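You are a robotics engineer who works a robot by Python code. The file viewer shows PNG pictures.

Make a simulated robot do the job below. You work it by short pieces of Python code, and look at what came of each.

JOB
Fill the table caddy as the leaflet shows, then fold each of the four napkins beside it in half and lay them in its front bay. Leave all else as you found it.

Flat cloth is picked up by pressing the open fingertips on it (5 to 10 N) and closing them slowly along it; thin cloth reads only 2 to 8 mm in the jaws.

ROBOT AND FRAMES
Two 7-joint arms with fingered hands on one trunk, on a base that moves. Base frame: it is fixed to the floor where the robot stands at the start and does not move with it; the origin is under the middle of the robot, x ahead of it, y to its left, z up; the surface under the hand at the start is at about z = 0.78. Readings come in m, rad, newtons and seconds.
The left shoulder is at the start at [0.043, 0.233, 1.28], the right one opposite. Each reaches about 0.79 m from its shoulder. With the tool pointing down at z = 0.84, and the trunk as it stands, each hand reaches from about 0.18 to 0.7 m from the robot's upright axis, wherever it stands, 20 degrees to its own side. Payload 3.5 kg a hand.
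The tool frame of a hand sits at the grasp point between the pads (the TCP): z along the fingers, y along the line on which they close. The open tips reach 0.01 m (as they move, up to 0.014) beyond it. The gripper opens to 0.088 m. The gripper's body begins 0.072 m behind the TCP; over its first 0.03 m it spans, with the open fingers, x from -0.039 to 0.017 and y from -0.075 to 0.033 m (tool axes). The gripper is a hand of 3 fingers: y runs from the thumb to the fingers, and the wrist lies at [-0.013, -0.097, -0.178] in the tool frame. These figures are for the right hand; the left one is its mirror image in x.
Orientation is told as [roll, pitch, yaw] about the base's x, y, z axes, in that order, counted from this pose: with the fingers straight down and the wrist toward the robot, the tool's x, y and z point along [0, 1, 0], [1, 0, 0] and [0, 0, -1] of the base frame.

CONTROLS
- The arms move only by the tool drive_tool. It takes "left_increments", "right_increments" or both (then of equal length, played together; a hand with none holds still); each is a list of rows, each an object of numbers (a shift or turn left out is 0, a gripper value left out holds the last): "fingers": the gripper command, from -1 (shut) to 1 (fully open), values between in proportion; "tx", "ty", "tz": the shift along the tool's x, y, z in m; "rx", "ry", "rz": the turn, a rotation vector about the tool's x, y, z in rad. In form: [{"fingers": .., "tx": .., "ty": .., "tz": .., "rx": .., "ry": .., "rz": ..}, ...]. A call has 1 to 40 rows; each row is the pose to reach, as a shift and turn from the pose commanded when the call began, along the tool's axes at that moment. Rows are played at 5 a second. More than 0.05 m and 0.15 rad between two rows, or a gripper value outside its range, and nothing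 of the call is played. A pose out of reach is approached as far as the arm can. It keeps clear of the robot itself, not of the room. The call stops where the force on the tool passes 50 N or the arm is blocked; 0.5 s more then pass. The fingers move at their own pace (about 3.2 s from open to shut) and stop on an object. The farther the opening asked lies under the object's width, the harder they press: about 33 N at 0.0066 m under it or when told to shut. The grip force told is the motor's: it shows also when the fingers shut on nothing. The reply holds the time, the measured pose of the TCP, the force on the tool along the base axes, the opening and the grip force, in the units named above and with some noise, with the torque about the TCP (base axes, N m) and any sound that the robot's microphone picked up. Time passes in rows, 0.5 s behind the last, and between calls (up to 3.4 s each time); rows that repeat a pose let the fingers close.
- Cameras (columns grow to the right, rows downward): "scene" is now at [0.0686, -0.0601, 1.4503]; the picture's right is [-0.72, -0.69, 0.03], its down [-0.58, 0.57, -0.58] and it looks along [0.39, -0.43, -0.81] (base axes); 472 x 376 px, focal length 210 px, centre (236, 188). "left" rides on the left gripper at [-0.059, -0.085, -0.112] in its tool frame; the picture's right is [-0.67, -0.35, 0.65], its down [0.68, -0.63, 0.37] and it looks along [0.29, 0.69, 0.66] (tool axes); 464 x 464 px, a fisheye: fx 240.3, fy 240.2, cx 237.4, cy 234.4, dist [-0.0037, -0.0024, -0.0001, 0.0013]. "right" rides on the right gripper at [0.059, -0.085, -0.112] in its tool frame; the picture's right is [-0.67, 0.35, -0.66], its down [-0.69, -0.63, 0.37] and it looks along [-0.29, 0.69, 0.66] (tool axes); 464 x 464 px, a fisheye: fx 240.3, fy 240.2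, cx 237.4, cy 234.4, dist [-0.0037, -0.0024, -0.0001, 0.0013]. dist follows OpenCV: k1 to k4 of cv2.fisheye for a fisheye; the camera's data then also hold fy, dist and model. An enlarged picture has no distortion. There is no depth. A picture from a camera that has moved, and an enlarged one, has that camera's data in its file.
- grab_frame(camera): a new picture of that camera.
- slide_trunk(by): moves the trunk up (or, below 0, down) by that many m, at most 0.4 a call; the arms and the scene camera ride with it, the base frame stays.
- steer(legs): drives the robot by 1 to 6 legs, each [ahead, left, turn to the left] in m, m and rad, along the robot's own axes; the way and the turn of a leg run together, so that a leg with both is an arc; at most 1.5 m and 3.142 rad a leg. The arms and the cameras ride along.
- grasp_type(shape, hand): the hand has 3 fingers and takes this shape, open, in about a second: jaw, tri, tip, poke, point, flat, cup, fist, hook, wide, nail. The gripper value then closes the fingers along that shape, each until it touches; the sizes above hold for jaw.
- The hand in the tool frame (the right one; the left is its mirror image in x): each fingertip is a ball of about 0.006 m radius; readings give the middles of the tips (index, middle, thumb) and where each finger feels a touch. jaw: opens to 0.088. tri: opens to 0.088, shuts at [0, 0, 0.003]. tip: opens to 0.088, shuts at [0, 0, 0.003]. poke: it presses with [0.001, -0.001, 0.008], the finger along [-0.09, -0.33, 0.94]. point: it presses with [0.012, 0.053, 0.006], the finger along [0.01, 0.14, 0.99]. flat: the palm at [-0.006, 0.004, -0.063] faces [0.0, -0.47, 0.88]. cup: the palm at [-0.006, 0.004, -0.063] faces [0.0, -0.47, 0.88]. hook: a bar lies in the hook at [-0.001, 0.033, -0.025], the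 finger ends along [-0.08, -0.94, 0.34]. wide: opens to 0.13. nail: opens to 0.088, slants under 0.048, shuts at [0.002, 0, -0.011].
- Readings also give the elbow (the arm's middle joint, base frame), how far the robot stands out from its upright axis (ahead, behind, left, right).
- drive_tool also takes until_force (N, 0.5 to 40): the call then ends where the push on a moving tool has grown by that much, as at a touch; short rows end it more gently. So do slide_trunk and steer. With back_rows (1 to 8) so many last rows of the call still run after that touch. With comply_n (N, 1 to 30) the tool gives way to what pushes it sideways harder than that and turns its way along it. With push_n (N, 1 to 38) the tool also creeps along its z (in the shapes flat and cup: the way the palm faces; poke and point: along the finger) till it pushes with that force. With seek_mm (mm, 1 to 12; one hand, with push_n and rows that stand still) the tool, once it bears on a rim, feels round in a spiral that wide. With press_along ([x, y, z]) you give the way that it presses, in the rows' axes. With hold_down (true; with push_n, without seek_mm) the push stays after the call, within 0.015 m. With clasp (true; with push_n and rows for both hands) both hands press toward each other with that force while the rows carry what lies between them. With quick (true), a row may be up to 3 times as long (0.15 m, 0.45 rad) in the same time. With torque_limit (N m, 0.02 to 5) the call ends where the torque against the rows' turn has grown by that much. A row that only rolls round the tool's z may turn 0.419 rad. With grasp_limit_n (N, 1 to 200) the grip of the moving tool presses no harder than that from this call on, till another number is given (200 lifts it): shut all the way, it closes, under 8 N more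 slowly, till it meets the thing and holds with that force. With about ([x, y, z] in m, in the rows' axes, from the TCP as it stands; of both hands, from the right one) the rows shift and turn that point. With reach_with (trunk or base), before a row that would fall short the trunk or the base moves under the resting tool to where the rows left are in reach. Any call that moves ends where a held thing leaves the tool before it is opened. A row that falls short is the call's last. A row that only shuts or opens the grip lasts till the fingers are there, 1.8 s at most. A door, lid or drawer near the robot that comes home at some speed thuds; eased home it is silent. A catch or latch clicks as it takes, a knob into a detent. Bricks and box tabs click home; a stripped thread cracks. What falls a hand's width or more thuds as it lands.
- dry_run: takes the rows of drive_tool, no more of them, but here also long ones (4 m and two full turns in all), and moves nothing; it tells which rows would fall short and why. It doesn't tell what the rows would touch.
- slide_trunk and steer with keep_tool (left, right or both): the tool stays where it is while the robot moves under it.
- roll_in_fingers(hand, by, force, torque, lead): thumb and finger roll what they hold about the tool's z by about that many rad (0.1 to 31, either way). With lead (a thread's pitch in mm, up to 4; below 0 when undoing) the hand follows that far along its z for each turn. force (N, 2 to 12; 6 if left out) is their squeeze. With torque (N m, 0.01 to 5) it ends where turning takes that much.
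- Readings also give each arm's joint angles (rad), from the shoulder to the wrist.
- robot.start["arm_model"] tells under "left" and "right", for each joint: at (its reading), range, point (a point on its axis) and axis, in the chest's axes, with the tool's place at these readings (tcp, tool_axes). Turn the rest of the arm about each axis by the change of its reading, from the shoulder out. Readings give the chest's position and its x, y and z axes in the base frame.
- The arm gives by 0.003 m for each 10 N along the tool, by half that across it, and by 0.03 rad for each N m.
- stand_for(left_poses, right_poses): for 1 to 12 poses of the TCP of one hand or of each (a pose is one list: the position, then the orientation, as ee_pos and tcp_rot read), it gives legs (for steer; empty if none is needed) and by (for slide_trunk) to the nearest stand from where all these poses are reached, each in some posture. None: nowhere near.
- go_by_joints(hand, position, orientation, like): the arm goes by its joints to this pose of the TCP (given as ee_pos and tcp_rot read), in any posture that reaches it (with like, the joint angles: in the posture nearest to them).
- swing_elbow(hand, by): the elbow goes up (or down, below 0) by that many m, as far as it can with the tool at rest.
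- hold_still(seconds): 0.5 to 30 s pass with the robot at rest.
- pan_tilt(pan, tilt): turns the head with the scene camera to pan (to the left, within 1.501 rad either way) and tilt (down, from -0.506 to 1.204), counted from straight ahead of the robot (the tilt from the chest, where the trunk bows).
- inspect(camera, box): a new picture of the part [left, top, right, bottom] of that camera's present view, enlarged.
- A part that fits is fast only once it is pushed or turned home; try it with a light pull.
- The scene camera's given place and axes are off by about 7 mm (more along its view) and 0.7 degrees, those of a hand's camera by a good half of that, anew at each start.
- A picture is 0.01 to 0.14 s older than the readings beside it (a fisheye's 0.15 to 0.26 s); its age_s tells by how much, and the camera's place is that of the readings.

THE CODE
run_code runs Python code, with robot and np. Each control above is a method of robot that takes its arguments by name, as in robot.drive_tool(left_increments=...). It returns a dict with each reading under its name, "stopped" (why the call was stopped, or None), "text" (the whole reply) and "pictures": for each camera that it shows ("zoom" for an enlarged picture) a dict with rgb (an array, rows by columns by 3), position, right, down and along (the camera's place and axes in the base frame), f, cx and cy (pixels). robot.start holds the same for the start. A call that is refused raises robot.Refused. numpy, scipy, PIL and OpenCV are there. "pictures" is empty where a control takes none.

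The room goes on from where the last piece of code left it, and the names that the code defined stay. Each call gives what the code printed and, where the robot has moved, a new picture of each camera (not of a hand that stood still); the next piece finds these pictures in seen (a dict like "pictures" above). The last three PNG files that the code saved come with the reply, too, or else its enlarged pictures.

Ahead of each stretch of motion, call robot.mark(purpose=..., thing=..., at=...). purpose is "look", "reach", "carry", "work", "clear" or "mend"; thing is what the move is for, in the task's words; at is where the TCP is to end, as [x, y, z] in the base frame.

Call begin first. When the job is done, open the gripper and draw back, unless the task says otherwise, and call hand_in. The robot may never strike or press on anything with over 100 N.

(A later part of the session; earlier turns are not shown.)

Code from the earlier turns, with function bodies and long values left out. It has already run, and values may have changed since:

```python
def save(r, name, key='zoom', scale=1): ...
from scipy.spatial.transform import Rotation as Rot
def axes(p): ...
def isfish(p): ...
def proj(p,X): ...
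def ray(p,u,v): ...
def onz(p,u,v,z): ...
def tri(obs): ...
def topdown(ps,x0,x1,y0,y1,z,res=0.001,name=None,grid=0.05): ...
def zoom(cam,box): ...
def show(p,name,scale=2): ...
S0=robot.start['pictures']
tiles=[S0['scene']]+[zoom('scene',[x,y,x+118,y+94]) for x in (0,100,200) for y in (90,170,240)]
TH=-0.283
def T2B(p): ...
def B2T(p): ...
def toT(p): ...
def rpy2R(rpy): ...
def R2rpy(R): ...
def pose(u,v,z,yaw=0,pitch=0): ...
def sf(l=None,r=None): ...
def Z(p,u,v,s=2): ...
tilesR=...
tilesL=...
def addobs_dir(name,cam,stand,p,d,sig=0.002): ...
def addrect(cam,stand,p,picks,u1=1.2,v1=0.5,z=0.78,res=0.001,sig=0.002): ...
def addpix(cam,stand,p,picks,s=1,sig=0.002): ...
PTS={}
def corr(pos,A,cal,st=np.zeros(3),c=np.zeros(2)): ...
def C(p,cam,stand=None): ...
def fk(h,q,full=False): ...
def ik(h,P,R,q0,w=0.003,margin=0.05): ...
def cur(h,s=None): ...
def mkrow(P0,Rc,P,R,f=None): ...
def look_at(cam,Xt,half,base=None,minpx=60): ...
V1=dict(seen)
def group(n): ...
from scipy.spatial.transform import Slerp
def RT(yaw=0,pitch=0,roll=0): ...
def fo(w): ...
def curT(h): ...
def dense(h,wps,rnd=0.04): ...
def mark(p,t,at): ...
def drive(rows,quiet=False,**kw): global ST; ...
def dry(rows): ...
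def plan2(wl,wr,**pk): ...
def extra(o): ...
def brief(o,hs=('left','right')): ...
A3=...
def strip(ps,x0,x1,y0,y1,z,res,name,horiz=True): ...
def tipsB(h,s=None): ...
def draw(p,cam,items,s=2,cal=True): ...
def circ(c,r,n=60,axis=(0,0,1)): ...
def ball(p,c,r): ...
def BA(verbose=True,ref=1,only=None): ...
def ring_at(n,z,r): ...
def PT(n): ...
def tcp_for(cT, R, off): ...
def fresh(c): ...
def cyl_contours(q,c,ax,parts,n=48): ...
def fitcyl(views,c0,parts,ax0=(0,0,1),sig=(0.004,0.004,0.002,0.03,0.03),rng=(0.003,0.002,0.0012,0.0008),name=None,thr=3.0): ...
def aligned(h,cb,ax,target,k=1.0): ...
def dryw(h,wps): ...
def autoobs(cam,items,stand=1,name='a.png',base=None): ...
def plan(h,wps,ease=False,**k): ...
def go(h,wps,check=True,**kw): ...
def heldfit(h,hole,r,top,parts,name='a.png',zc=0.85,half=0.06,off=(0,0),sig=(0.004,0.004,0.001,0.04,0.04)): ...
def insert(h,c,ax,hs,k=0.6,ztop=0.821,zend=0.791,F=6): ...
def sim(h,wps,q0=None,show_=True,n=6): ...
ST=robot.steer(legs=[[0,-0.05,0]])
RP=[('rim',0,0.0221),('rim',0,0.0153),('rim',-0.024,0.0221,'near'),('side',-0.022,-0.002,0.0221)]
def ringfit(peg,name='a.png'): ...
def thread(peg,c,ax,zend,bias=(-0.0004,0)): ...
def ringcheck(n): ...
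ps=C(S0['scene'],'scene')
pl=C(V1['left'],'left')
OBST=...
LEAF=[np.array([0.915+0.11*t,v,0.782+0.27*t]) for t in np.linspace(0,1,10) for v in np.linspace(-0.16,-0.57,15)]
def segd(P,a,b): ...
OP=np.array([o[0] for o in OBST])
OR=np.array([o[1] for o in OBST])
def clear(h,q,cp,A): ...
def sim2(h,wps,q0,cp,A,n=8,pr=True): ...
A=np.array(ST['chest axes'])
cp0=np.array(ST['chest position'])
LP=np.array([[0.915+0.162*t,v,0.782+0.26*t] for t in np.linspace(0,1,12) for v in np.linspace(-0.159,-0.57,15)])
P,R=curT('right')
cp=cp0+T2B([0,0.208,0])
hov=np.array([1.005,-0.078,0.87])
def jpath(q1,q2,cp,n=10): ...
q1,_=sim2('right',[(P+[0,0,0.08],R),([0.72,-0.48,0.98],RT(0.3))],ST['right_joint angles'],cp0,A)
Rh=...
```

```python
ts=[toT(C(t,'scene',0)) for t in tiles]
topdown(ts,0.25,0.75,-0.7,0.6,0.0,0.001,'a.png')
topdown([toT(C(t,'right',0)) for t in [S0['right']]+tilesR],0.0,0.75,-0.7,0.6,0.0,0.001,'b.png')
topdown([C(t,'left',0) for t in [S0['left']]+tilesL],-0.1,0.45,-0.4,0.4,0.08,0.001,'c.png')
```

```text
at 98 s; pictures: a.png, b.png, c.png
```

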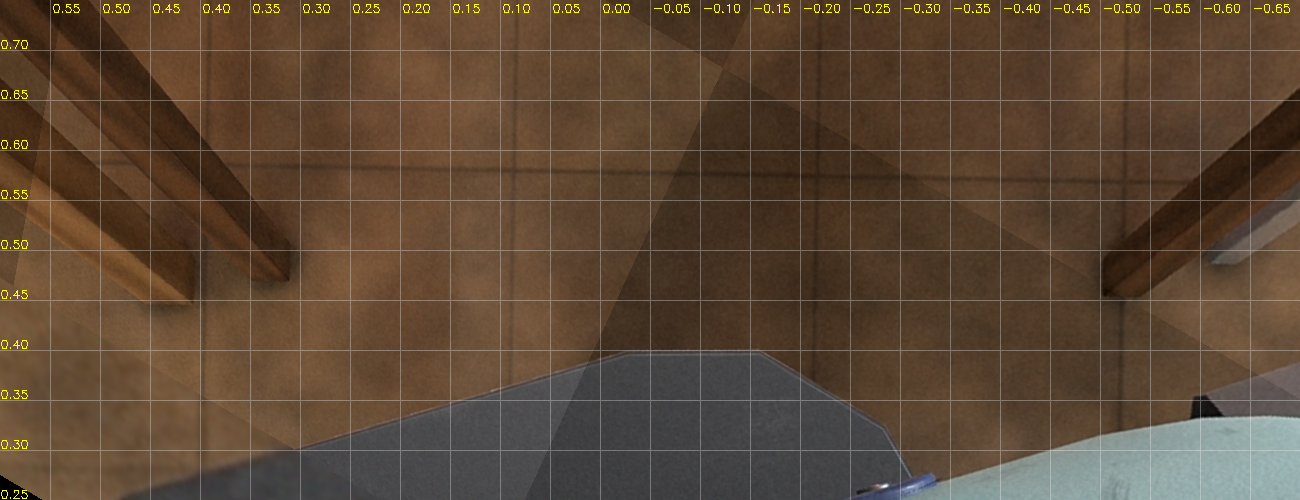

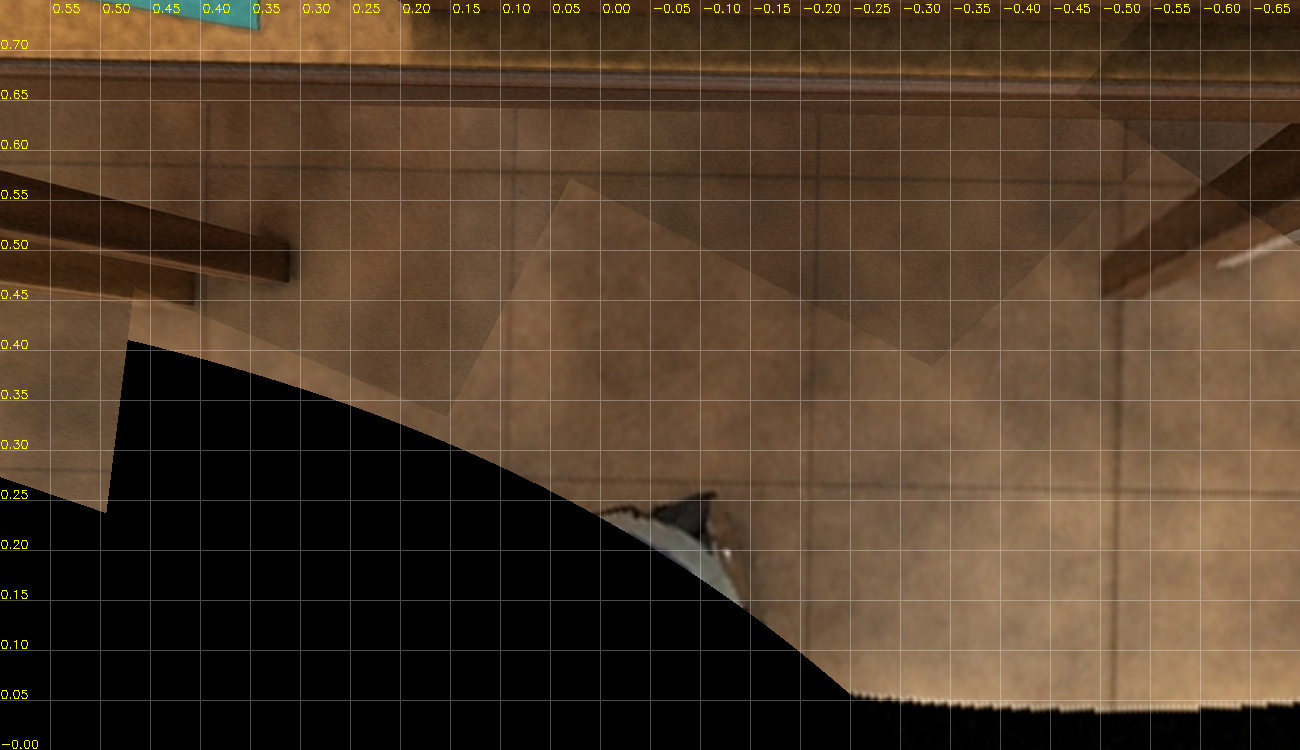

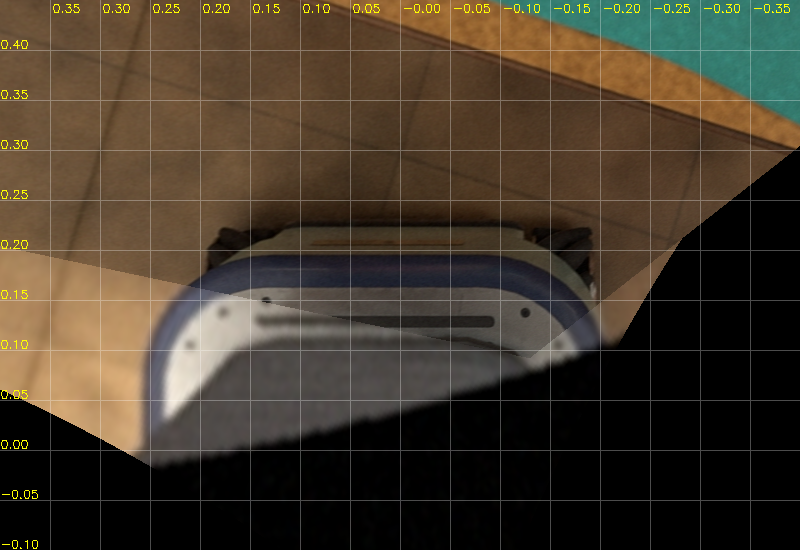

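```python
P,R=curT('right'); mark('clear','second purple ring (leaflet step 5)',P+[0,0,0.08])
drive({'right':[{'fingers':fo(0.047)}]},quiet=True)
mark('reach','third purple ring (leaflet step 6)',[*PT('rB')[:2],0.8015])
go('right',[(P+[0,0,0.09],R,fo(0.049),0.025),([0.71,-0.475,0.97],RT(0.3),fo(0.059))],v=0.04,vend=0.02)
A=np.array(ST['chest axes']); cp0=np.array(ST['chest position'])
tgt=[0.84,-0.36,1.01]; Rh=RT(0.0)
q2,e,_=ik('right',A@(T2B(tgt)-cp0),A@Rh,[2.35,1.65,-1.55,1.7,2.2,-1.6,1.1]); print(q2,e); jpath(np.array(ST['right_joint angles']),q2,cp0)
cp=cp0+T2B([-0.027,0.198,0])
sim2('right',[([0.97,-0.08,0.92],RT(-0.05)),([1.014,-0.082,0.85],RT(-0.05)),([1.014,-0.082,0.80],RT(-0.05)),([1.0,-0.075,0.90],RT(0.)),([0.84,-0.12,1.0],RT(0.0)),([0.74,-0.33,1.0],RT(0.0)),([0.658,-0.52,0.93],RT(0.1)),([0.658,-0.52,0.84],RT(0.1))],q2,cp,A)
```

```text
DRY {'right': 6} every row is in reach
t 100.5 stopped None base [ 0.2473 -0.0479] -0.277 chest [ 0.3357 -0.0512  0.9664] trunk [-0.065, 0.389]
right T [ 0.7093 -0.4742  0.9709] rpy [-0.004  0.002  0.3  ] F [ 0.7 -0.8 -0.9] open 0.0603 grip 0.0 elbow [ 0.386 -0.59   0.997] q [-0.211, 1.641, 1.211, 1.901, 2.349, -1.766, 0.658]
  ! right joints allow a turn about the tool's z of: [1.571, -0.698]
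[ 2.4048  1.6288 -1.5235  1.7752  2.0964 -1.6088  1.1702] 1.4012935526594205e-05
0.0 ('fing', 0.114, 0.23) el [ 0.388 -0.587  0.998] tcp [ 0.708 -0.471  0.974] [-0.01 -0.    0.3 ]
0.1 ('fing', 0.101, 0.207) el [ 0.409 -0.587  0.987] tcp [ 0.726 -0.458  0.962] [ 0.05 -0.    0.29]
0.2 ('fing', 0.09, 0.186) el [ 0.432 -0.585  0.981] tcp [ 0.746 -0.441  0.953] [0.1  0.   0.28]
0.3 ('fing', 0.084, 0.167) el [ 0.455 -0.58   0.981] tcp [ 0.765 -0.421  0.948] [0.13 0.01 0.27]
0.4 ('fing', 0.085, 0.151) el [ 0.477 -0.574  0.986] tcp [ 0.782 -0.401  0.947] [0.14 0.03 0.26]
0.5 ('fing', 0.092, 0.139) el [ 0.497 -0.566  0.997] tcp [ 0.798 -0.383  0.95 ] [0.14 0.04 0.25]
0.6 ('fing', 0.102, 0.13) el [ 0.512 -0.558  1.013] tcp [ 0.811 -0.368  0.956] [0.13 0.05 0.23]
0.7 ('fing', 0.115, 0.127) el [ 0.523 -0.55   1.032] tcp [ 0.822 -0.357  0.965] [0.1  0.05 0.19]
0.8 ('fing', 0.127, 0.126) el [ 0.528 -0.541  1.053] tcp [ 0.831 -0.351  0.978] [0.07 0.05 0.14]
0.9 ('fing', 0.137, 0.129) el [ 0.527 -0.534  1.075] tcp [ 0.837 -0.352  0.993] [0.03 0.03 0.08]
1.0 ('fing', 0.148, 0.135) el [ 0.52  -0.528  1.097] tcp [ 0.84 -0.36  1.01] [-0. -0.  0.]
[ 0.97 -0.08  0.92] q [ 2.18  1.08 -1.57  1.21  1.87 -1.32  1.09] err 0.0 elbow [ 0.621 -0.223  1.071] min ('upper', 0.1, 0.055)
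[ 1.014 -0.082  0.85 ] q [ 2.04  0.92 -1.56  0.96  1.8  -1.16  0.94] err 0.0 elbow [ 0.648 -0.192  1.028] min ('upper', 0.08, 0.025)
[ 1.014 -0.082  0.8  ] q [ 1.97  0.91 -1.59  0.98  1.73 -1.06  0.96] err 0.0 elbow [ 0.651 -0.194  1.006] min ('upper', 0.064, 0.023)
[ 1.    -0.075  0.9  ] q [ 2.12  0.97 -1.53  1.01  1.88 -1.26  0.92] err 0.0 elbow [ 0.639 -0.198  1.052] min ('upper', 0.066, 0.024)
[ 0.84 -0.12  1.  ] q [ 2.39  1.49 -1.54  1.72  2.04 -1.57  1.24] err 0.0 elbow [ 0.526 -0.306  1.105] min ('upper', 0.094, 0.057)
[ 0.74 -0.33  1.  ] q [ 2.37  2.04 -1.53  1.71  2.22 -1.62  0.69] err 0.0 elbow [ 0.386 -0.373  1.054] min ('fing', 0.063, 0.215)
[ 0.658 -0.52   0.93 ] q [ 2.4   2.21 -1.79  1.2   2.45 -1.59 -0.15] err 0.0 elbow [ 0.342 -0.378  1.025] min ('fing', 0.058, 0.223)
[ 0.658 -0.52   0.84 ] q [ 2.43  2.27 -2.07  1.3   2.41 -1.27 -0.35] err 0.0 elbow [ 0.327 -0.379  1.007] min ('fing', 0.079, 0.212)
at 101 s; pictures: scene, right
```

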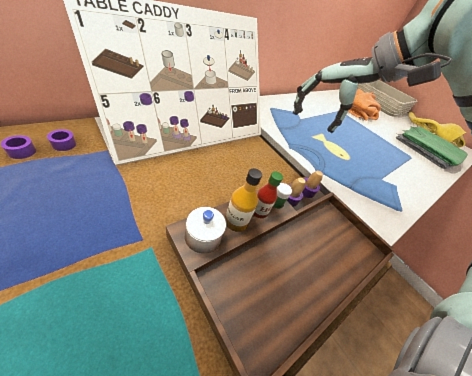

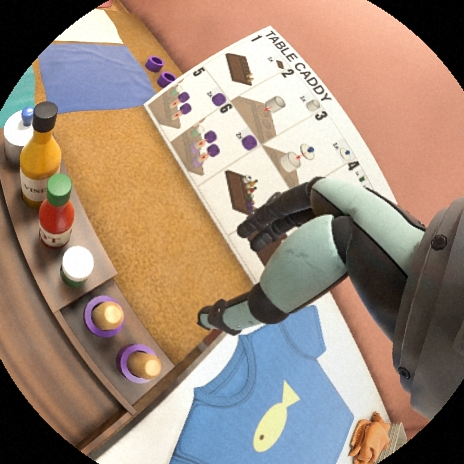

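```python
ST=robot.go_by_joints(hand='right',position=[float(x) for x in T2B(tgt)],orientation=[0,0,TH],like=[float(x) for x in q2]); brief(ST,('right',))
if ST['stopped'] is None and ST['right_joint angles'][0]>1.8:
    ST=robot.steer(legs=[[-0.027,0.198,0]]); brief(ST)
```

```text
t 104.3 stopped None base [ 0.2473 -0.0479] -0.277 chest [ 0.3367 -0.0507  0.9662] trunk [-0.065, 0.389]
right T [ 0.84   -0.359   1.0105] rpy [0.002 0.003 0.004] F [ 0.6 -1.2 -1.4] open 0.0603 grip 0.1 elbow [ 0.519 -0.53   1.094] q [2.368, 1.625, -1.459, 1.778, 2.108, -1.646, 1.19]
t 106.5 stopped None base [0.2165 0.1464] -0.28 chest [0.309  0.1465 0.9662] trunk [-0.065, 0.389]
left T [0.7313 0.358  0.9582] rpy [-0.005  0.005 -0.302] F [ 0.6 -0.8  0.4] open 0.0389 grip 0.1 elbow [0.5   0.637 1.056] q [1.906, 1.611, -0.911, 2.19, 2.105, -1.639, 1.314]
right T [ 0.812  -0.1633  1.0102] rpy [0.002 0.003 0.002] F [-0.1 -1.5  1.4] open 0.0603 grip 0.0 elbow [ 0.491 -0.333  1.094] q [2.365, 1.623, -1.457, 1.777, 2.108, -1.644, 1.189]
at 107 s; pictures: scene, right, left
```

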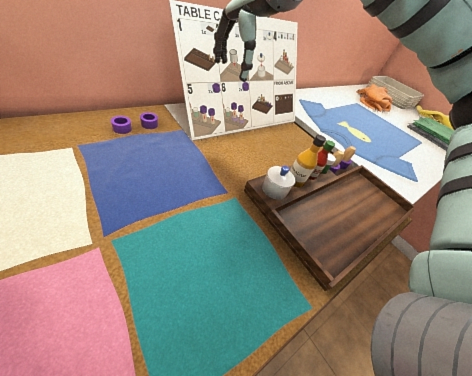

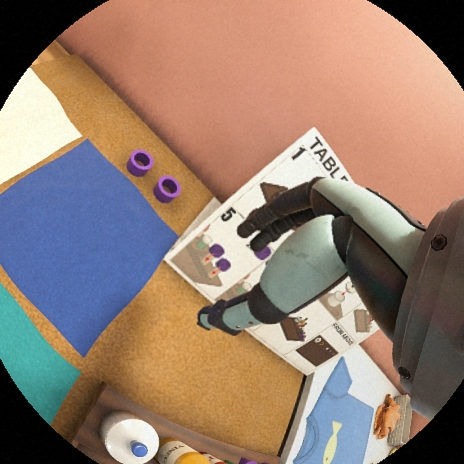

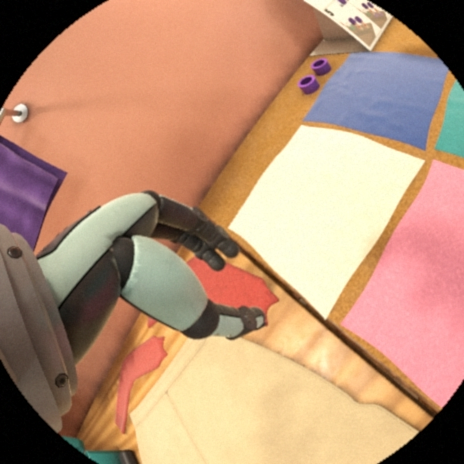

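```python
def clr(h='right'): 
    c=clear(h,np.array(ST[h+'_joint angles']),np.array(ST['chest position']),np.array(ST['chest axes'])); print('clear',c[:3]); return c[1]
Rr=RT(-0.05); gr=tcp_for([*PT('rB')[:2],0.8015],Rr,[-0.0015,-0.001,0])
go('right',[(gr+[-0.025,0.003,0.125],Rr,None,0.06),(gr+[0,0,0.04],)],v=0.04,ease=True)
if clr()>0.055:
    z=look_at('right',PT('rB')-[0,0,0.01],0.04,fresh('right')); q=C(z,'right')
    cD,_=fitcyl([q],PTS['rB'],RP,sig=(0.003,0.003,0.0003,0.001,0.001),rng=(0.003,0.002,0.0012,0.0008),name='b.png'); print(B2T(cD))
    if np.linalg.norm(cD-PTS['rB'])<0.005:
        gr=tcp_for([*B2T(cD)[:2],0.8015],Rr,[-0.0015,-0.001,0])
        go('right',[(gr,Rr)],v=0.02,ease=True); clr(); ringcheck('rB')
```

```text
DRY {'right': 11} every row is in reach
t 109.7 stopped None base [0.2166 0.1463] -0.28 chest [0.3094 0.1471 0.9669] trunk [-0.065, 0.389]
right T [ 1.0155 -0.0807  0.8418] rpy [-0.002  0.002 -0.045] F [0.7 0.9 0.1] open 0.0603 grip 0.1 elbow [ 0.646 -0.194  1.02 ] q [2.004, 0.913, -1.484, 0.96, 1.751, -1.194, 0.955]
  ! right joints allow a turn about the tool's z of: [0.873, -0.698]
clear ('upper', 0.074, 0.029)
[ 1.0145 -0.0833  0.8054]
DRY {'right': 4} every row is in reach
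t 110.9 stopped None base [0.2166 0.1463] -0.28 chest [0.3094 0.1472 0.9669] trunk [-0.065, 0.389]
right T [ 1.0152 -0.082   0.8012] rpy [ 0.004 -0.002 -0.054] F [ 0.9 -0.8 -0.1] open 0.0603 grip 0.1 elbow [ 0.646 -0.199  1.001] q [1.936, 0.911, -1.492, 0.99, 1.676, -1.112, 0.988]
  ! right joints allow a turn about the tool's z of: [0.873, -0.698]
clear ('upper', 0.059, 0.026)
[ 1.0142 -0.0833  0.8055] [-0.0014 -0.0009 -0.0043]
at 111 s; pictures: scene, right, b.png, a.png
```

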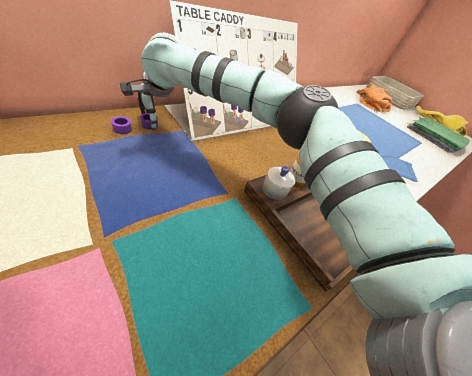

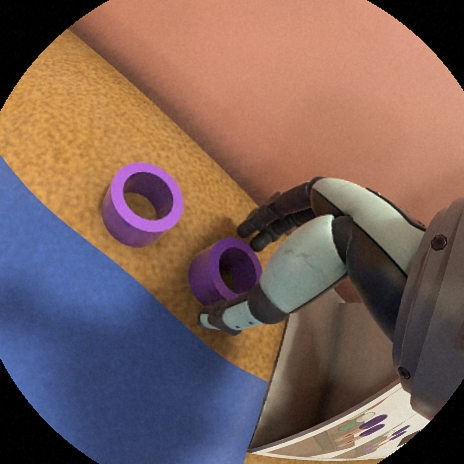

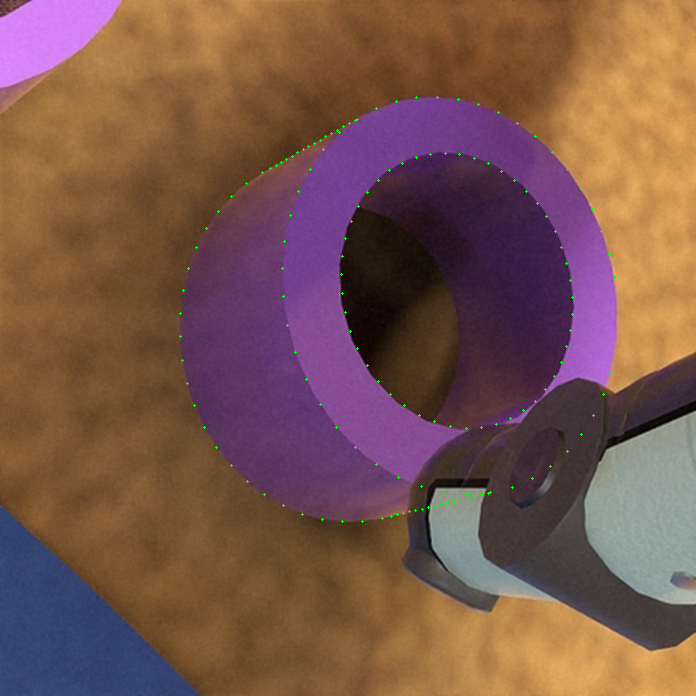

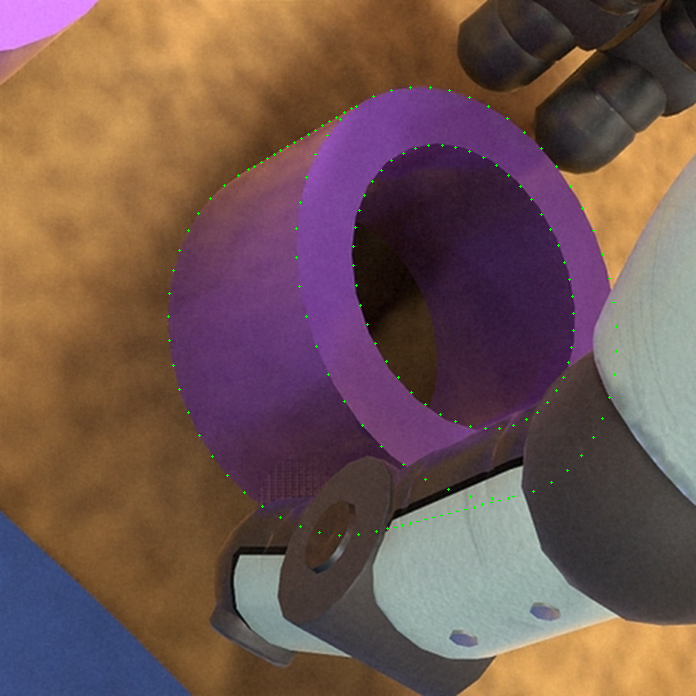

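```python
z=look_at('right',PT('rA')-[0,0,0.01],0.04,fresh('right')); cA,_=fitcyl([C(z,'right')],PTS['rA'],RP,sig=(0.003,0.003,0.0003,0.001,0.001),rng=(0.003,0.002,0.0012,0.0008)); print('rA',B2T(cA))
drive({'right':[{'fingers':-1}]},grasp_limit_n=12,quiet=True)
P,R=curT('right'); Rg=RT(0.1); g=tcp_for([*PT('p2')[:2],0.8875],Rg,[-0.001,-0.0016,0])-[0.0005,0,0]
mark('carry','third purple ring (leaflet step 6)',g-[0,0,0.049])
wr=[(P+[-0.012,0.007,0.10],RT(0),None,0.05),([0.83,-0.125,1.0],RT(0),None,0.08),([0.74,-0.34,0.99],RT(0),None,0.08),(g+[0,0,0.045],Rg,None,0.035),(g,Rg)]
sim2('right',[w[:2] for w in wr],ST['right_joint angles'],np.array(ST['chest position']),np.array(ST['chest axes']))
go('right',wr,v=0.04,ease=True); clr()
c,ax=ringfit('p2')
```

```text
rA [ 1.0126 -0.0131  0.8054]
[ 1.003 -0.075  0.901] q [ 2.08  0.95 -1.44  0.98  1.83 -1.31  0.92] err 0.0 elbow [ 0.643 -0.196  1.043] min ('upper', 0.061, 0.026)
[ 0.83  -0.125  1.   ] q [ 2.31  1.52 -1.43  1.76  2.04 -1.62  1.27] err 0.0 elbow [ 0.522 -0.314  1.096] min ('upper', 0.085, 0.056)
[ 0.74 -0.34  0.99] q [ 2.23  2.06 -1.44  1.71  2.22 -1.56  0.63] err 0.0 elbow [ 0.379 -0.373  1.056] min ('fing', 0.058, 0.201)
[ 0.659 -0.52   0.932] q [ 2.26  2.2  -1.71  1.2   2.5  -1.55 -0.19] err 0.0 elbow [ 0.341 -0.376  1.035] min ('fing', 0.054, 0.219)
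[ 0.659 -0.52   0.887] q [ 2.27  2.23 -1.86  1.26  2.49 -1.38 -0.29] err 0.0 elbow [ 0.332 -0.377  1.028] min ('fing', 0.088, 0.226)
DRY {'right': 23} every row is in reach
t 118.3 stopped None base [0.2166 0.1463] -0.28 chest [0.308  0.1458 0.9669] trunk [-0.065, 0.389]
right T [ 0.6585 -0.519   0.8885] rpy [0.002 0.    0.096] F [ 0.4 -0.1  0.8] open 0.0362 grip 11.6 elbow [ 0.325 -0.38   1.022] q [2.321, 2.244, -1.857, 1.29, 2.447, -1.412, -0.236]
  ! right_touch: [[0.0044, 0.0202, 0.003], [-0.0083, 0.0183, 0.0037], [0.0006, -0.0228, 0.0027]]
  ! right joints allow a turn about the tool's z of: [2.269, -0.524]
clear ('fing', 0.086, 0.229)
ring top [ 0.6584 -0.5195  0.8932] axis [ 0.0055 -0.0004  1.    ] tool [-0.0005 -0.0001 -0.0047] peg [ 0.6575 -0.5212  0.859 ]
at 118 s; pictures: scene, right, a.png, b.png, c.png
```

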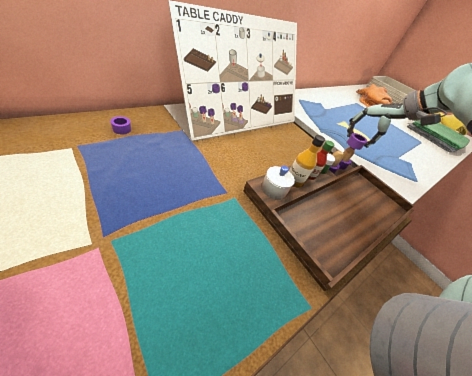

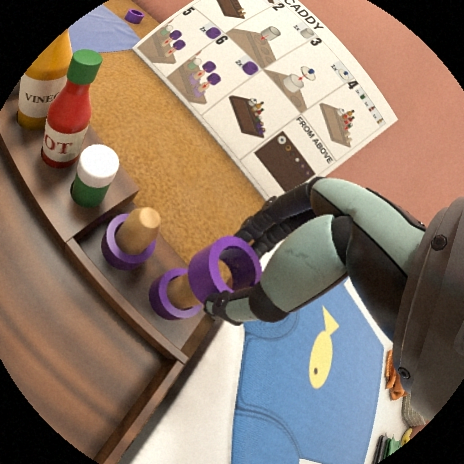

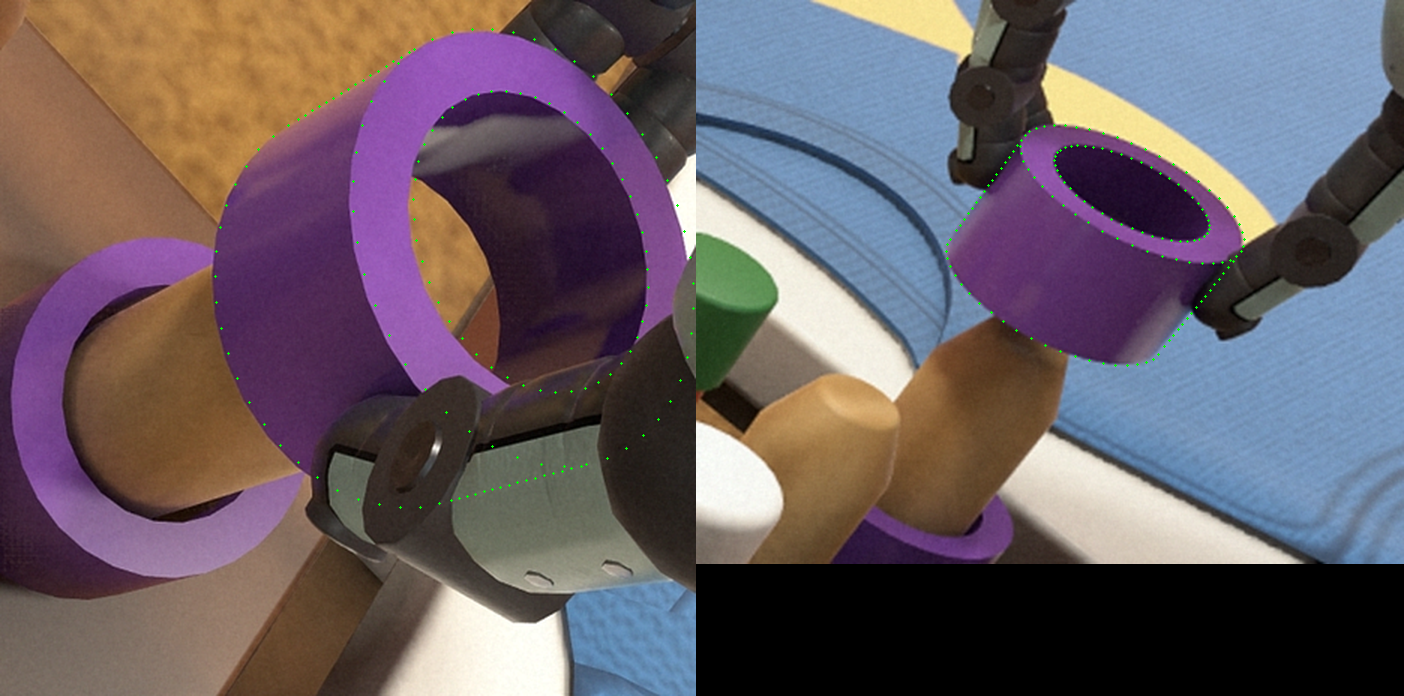

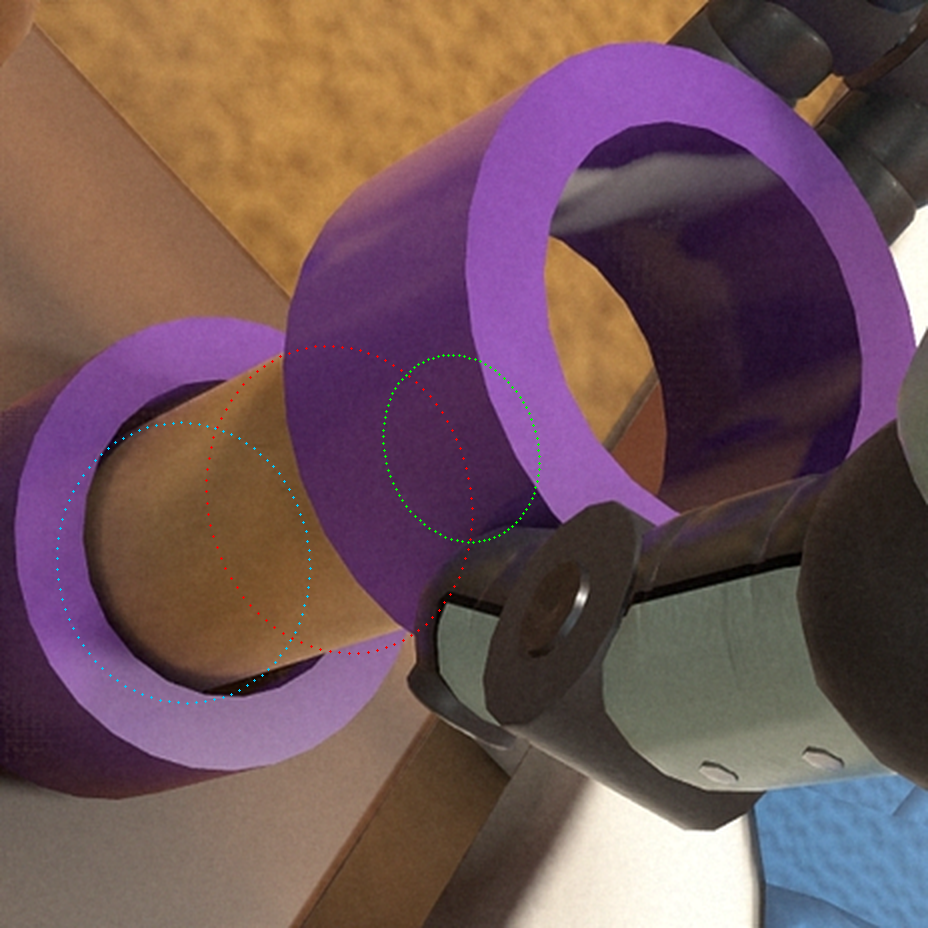

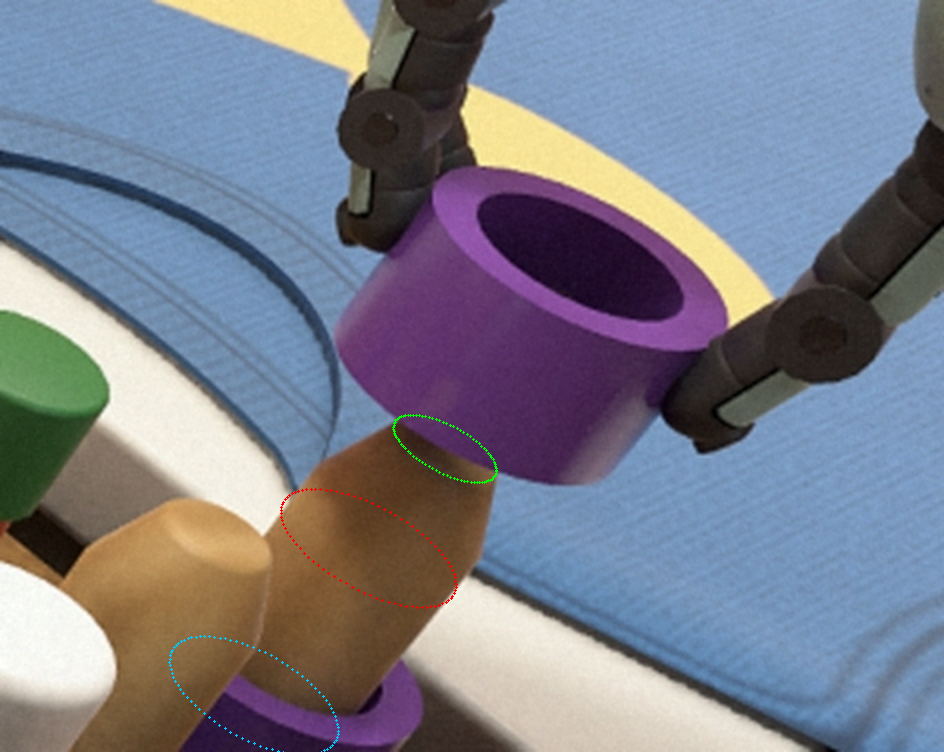

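```python
thread('p2',c,ax,0.832,bias=(0.0,0.0005))
P,R=curT('right')
assert P[2]<0.842
mark('clear','third purple ring (leaflet step 6)',P+[0,0,0.06])
drive({'right':[{'fingers':fo(0.05)}]},quiet=True)
Rr=RT(0.0); gr=tcp_for([*B2T(cA)[:2],0.8015],Rr,[-0.0015,-0.001,0])
mark('reach','fourth purple ring (leaflet step 6)',gr)
wr=[(P+[0,0,0.09],R,fo(0.055),0.03),([0.745,-0.34,0.985],RT(0),fo(0.06),0.08),([0.84,-0.11,0.985],RT(0),None,0.08),(gr+[-0.015,0,0.09],Rr,None,0.05),(gr+[0,0,0.025],Rr,None,0.01),(gr,Rr)]
_,w=sim2('right',[w[:2] for w in wr],ST['right_joint angles'],np.array(ST['chest position']),np.array(ST['chest axes']))
assert w>0.04
go('right',wr,v=0.042,ease=True); clr(); ringcheck('rA')
```

```text
DRY {'right': 6} every row is in reach
t 121.4 stopped stopped in row 6 (right hand): the force on the tool changed by as much as was asked; the commanded pose now lies on the row's line, as far along as the tool got base [0.2166 0.1463] -0.28 chest [0.3077 0.1463 0.9669] trunk [-0.066, 0.389]
right T [ 0.658  -0.52    0.8375] rpy [-0.002 -0.007  0.095] F [ 1.1 -1.1  2.8] open 0.0371 grip 12.0 elbow [ 0.32  -0.38   1.015] q [2.318, 2.264, -2.019, 1.332, 2.445, -1.213, -0.372]
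  ! right_touch: [[0.0038, 0.0191, 0.0033], [-0.0079, 0.0183, 0.0034], [0.0003, -0.0232, 0.0017]]
  ! right joints allow a turn about the tool's z of: [2.443, -0.524]
  ! stopped in row 6 (right hand): the force on the tool changed by as much as was asked; the commanded pose now lies on the row's line, as far along as the tool got
[ 0.658 -0.52   0.927] q [ 2.29  2.21 -1.74  1.22  2.48 -1.53 -0.18] err 0.0 elbow [ 0.337 -0.378  1.032] min ('fing', 0.077, 0.214)
[ 0.745 -0.34   0.985] q [ 2.24  2.04 -1.47  1.7   2.2  -1.53  0.63] err 0.0 elbow [ 0.382 -0.374  1.056] min ('fing', 0.051, 0.214)
[ 0.84  -0.11   0.985] q [ 2.29  1.47 -1.45  1.76  2.   -1.58  1.29] err 0.0 elbow [ 0.534 -0.307  1.095] min ('fing', 0.057, 0.193)
[ 0.999 -0.012  0.891] q [ 2.1   0.84 -1.46  1.    1.79 -1.32  1.06] err 0.0 elbow [ 0.653 -0.165  1.043] min ('upper', 0.096, 0.101)
[ 1.014 -0.012  0.826] q [ 2.    0.78 -1.48  0.93  1.7  -1.18  1.02] err 0.0 elbow [ 0.662 -0.156  1.009] min ('upper', 0.094, 0.093)
[ 1.014 -0.012  0.801] q [ 1.96  0.77 -1.5   0.94  1.66 -1.13  1.03] err 0.0 elbow [ 0.663 -0.157  0.998] min ('upper', 0.083, 0.092)
DRY {'right': 24} every row is in reach
t 129.3 stopped None base [0.2166 0.1463] -0.28 chest [0.3096 0.1473 0.9665] trunk [-0.066, 0.389]
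right T [ 1.0113 -0.011   0.7989] rpy [-0.002  0.002  0.004] F [1.1 0.  0.1] open 0.0583 grip 0.0 elbow [ 0.659 -0.164  0.998] q [1.962, 0.792, -1.484, 0.988, 1.639, -1.15, 1.066]
  ! right joints allow a turn about the tool's z of: [0.873, -0.873]
clear ('upper', 0.082, 0.096)
[ 1.012  -0.0134  0.8046] [-0.0024  0.0007 -0.0057]
at 129 s; pictures: scene, right, a.png
```

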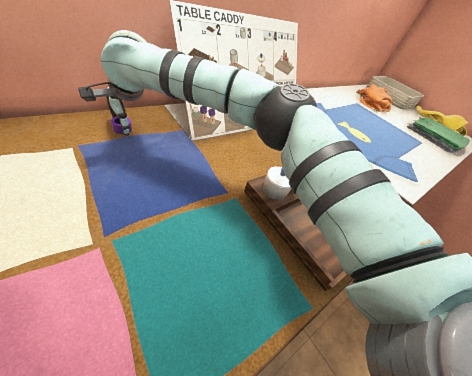

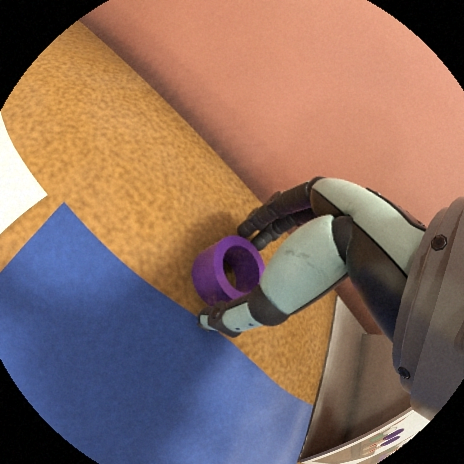

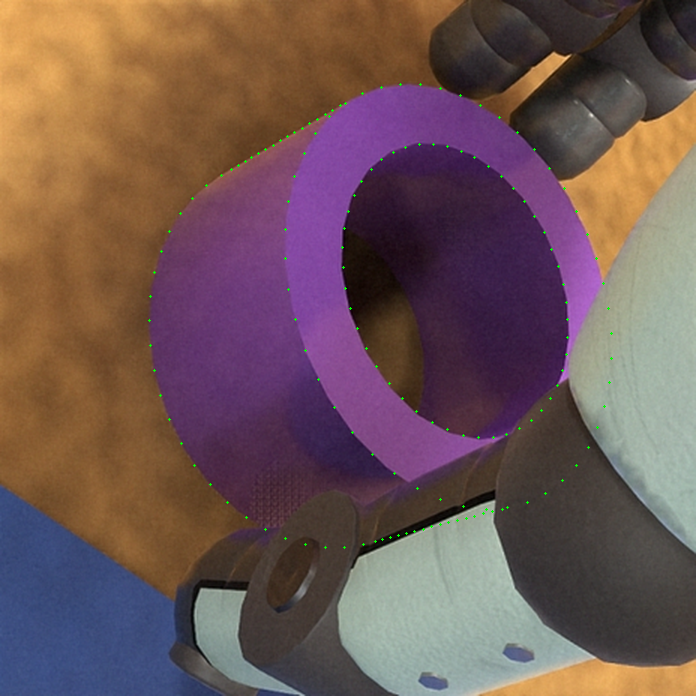

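```python
drive({'right':[{'fingers':-1}]},grasp_limit_n=12,quiet=True)
P,R=curT('right'); Rg=RT(0.2); g=tcp_for([*PT('p1')[:2],0.886],Rg,[-0.0015,-0.0005,0])+[0,0.0003,0]
mark('carry','fourth purple ring (leaflet step 6)',g-[0,0,0.05])
wr=[(P+[-0.015,0.0,0.09],RT(0),None,0.05),([0.835,-0.11,0.995],RT(0),None,0.08),([0.75,-0.33,0.99],RT(0.05),None,0.08),(g+[0.003,-0.003,0.07],Rg,None,0.04),(g,Rg)]
_,w=sim2('right',[w[:2] for w in wr],ST['right_joint angles'],np.array(ST['chest position']),np.array(ST['chest axes']))
go('right',wr,v=0.042,ease=True); clr()
c,ax=ringfit('p1')
```

```text
[ 0.997 -0.011  0.889] q [ 2.09  0.86 -1.45  1.03  1.77 -1.33  1.09] err 0.0 elbow [ 0.653 -0.169  1.041] min ('upper', 0.086, 0.096)
[ 0.835 -0.11   0.995] q [ 2.3   1.48 -1.42  1.76  2.03 -1.62  1.3 ] err 0.0 elbow [ 0.532 -0.307  1.096] min ('upper', 0.093, 0.102)
[ 0.75 -0.33  0.99] q [ 2.2   2.02 -1.42  1.69  2.24 -1.54  0.59] err 0.0 elbow [ 0.389 -0.371  1.059] min ('fing', 0.061, 0.201)
[ 0.662 -0.46   0.956] q [ 2.23  2.24 -1.58  1.42  2.51 -1.61 -0.05] err 0.0 elbow [ 0.326 -0.374  1.036] min ('fing', 0.054, 0.223)
[ 0.659 -0.457  0.886] q [ 2.24  2.32 -1.79  1.55  2.43 -1.35 -0.19] err 0.0 elbow [ 0.307 -0.373  1.023] min ('fing', 0.033, 0.225)
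DRY {'right': 22} every row is in reach
t 136.6 stopped None base [0.2166 0.1463] -0.28 chest [0.3074 0.1458 0.9681] trunk [-0.066, 0.389]
right T [ 0.658  -0.4566  0.8857] rpy [0.    0.002 0.196] F [ 1.6 -2.7 -0.3] open 0.0362 grip 12.0 elbow [ 0.301 -0.377  1.016] q [2.302, 2.327, -1.81, 1.567, 2.389, -1.381, -0.141]
  ! right_touch: [[0.0049, 0.0214, 0.0031], [-0.0076, 0.0198, 0.0034], [0.0, -0.022, 0.0016]]
  ! right joints allow a turn about the tool's z of: [2.094, -0.698]
clear ('fing', 0.033, 0.229)
ring top [ 0.6589 -0.4578  0.8925] axis [-0.0014  0.0075  1.    ] tool [-0.0013  0.0007 -0.0068] peg [ 0.6584 -0.4593  0.859 ]
at 137 s; pictures: scene, right, a.png, b.png, c.png
```

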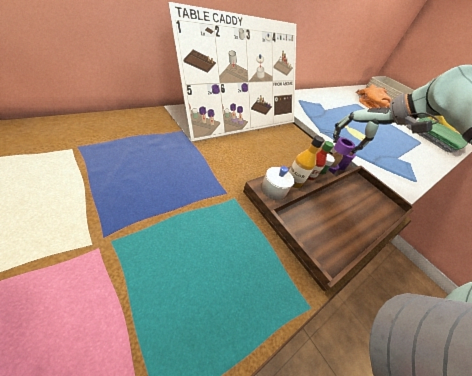

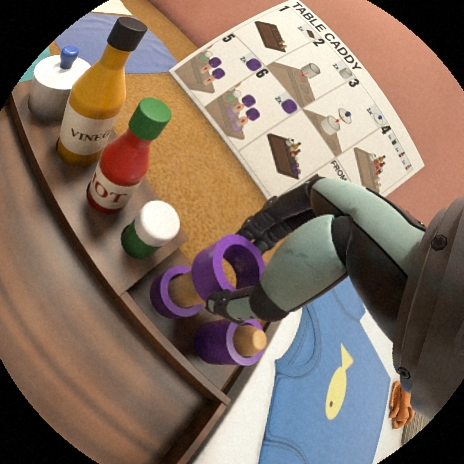

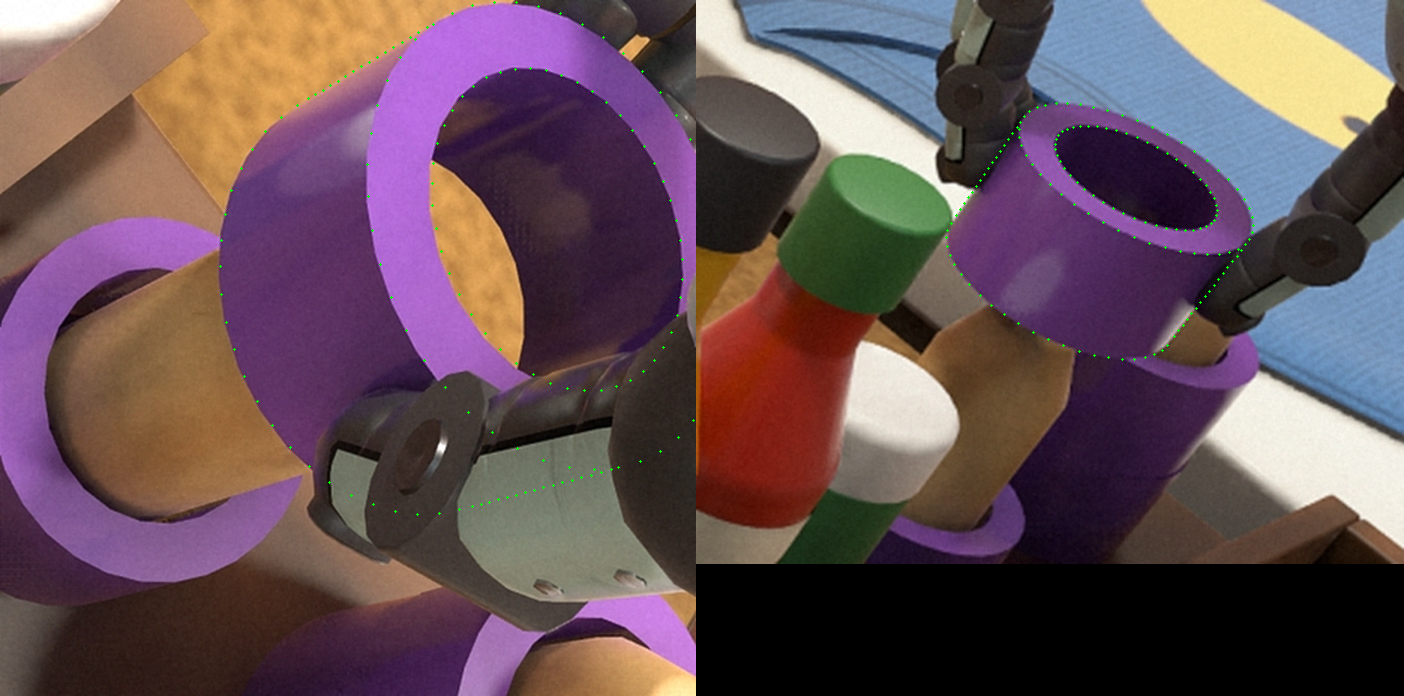

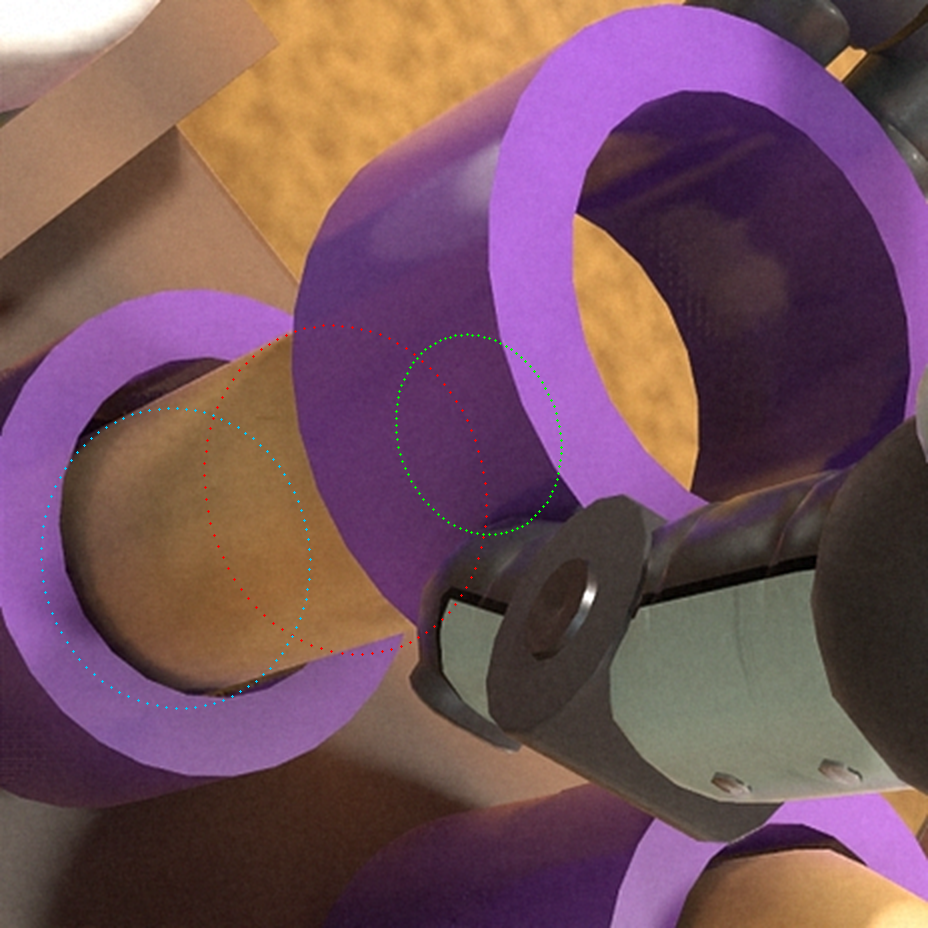

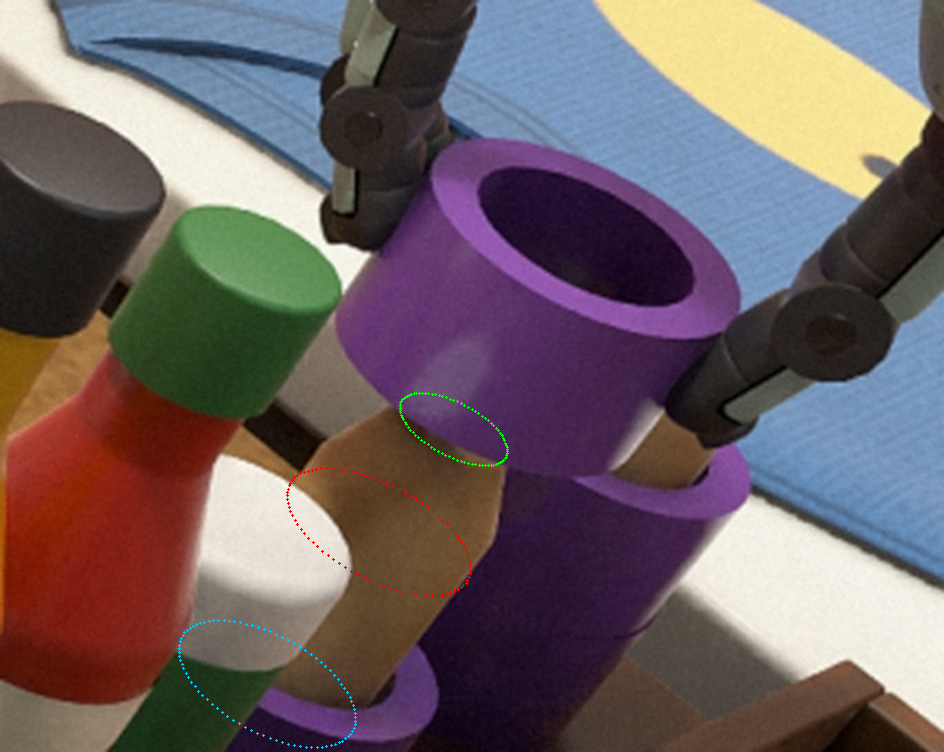

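```python
thread('p1',c,ax,0.830,bias=(0.0,0.0003))
show(look_at('right',(*PT('p1')[:2],0.83),0.06,fresh('right')),'a.png')
```

```text
DRY {'right': 6} every row is in reach
t 139.5 stopped stopped in row 6 (right hand): the force on the tool changed by as much as was asked; the commanded pose now lies on the row's line, as far along as the tool got base [0.2166 0.1463] -0.28 chest [0.3073 0.1462 0.968 ] trunk [-0.067, 0.388]
right T [ 0.6581 -0.4571  0.8359] rpy [ 0.007 -0.002  0.196] F [ 1.6 -0.9  2.9] open 0.0365 grip 11.9 elbow [ 0.297 -0.376  1.011] q [2.295, 2.34, -1.962, 1.597, 2.36, -1.197, -0.267]
  ! right_touch: [[0.005, 0.0204, 0.0029], [-0.0075, 0.0192, 0.003], [0.0008, -0.0223, 0.0015]]
  ! right joints allow a turn about the tool's z of: [2.269, -0.698]
  ! stopped in row 6 (right hand): the force on the tool changed by as much as was asked; the commanded pose now lies on the row's line, as far along as the tool got
at 140 s; pictures: scene, right, a.png
```

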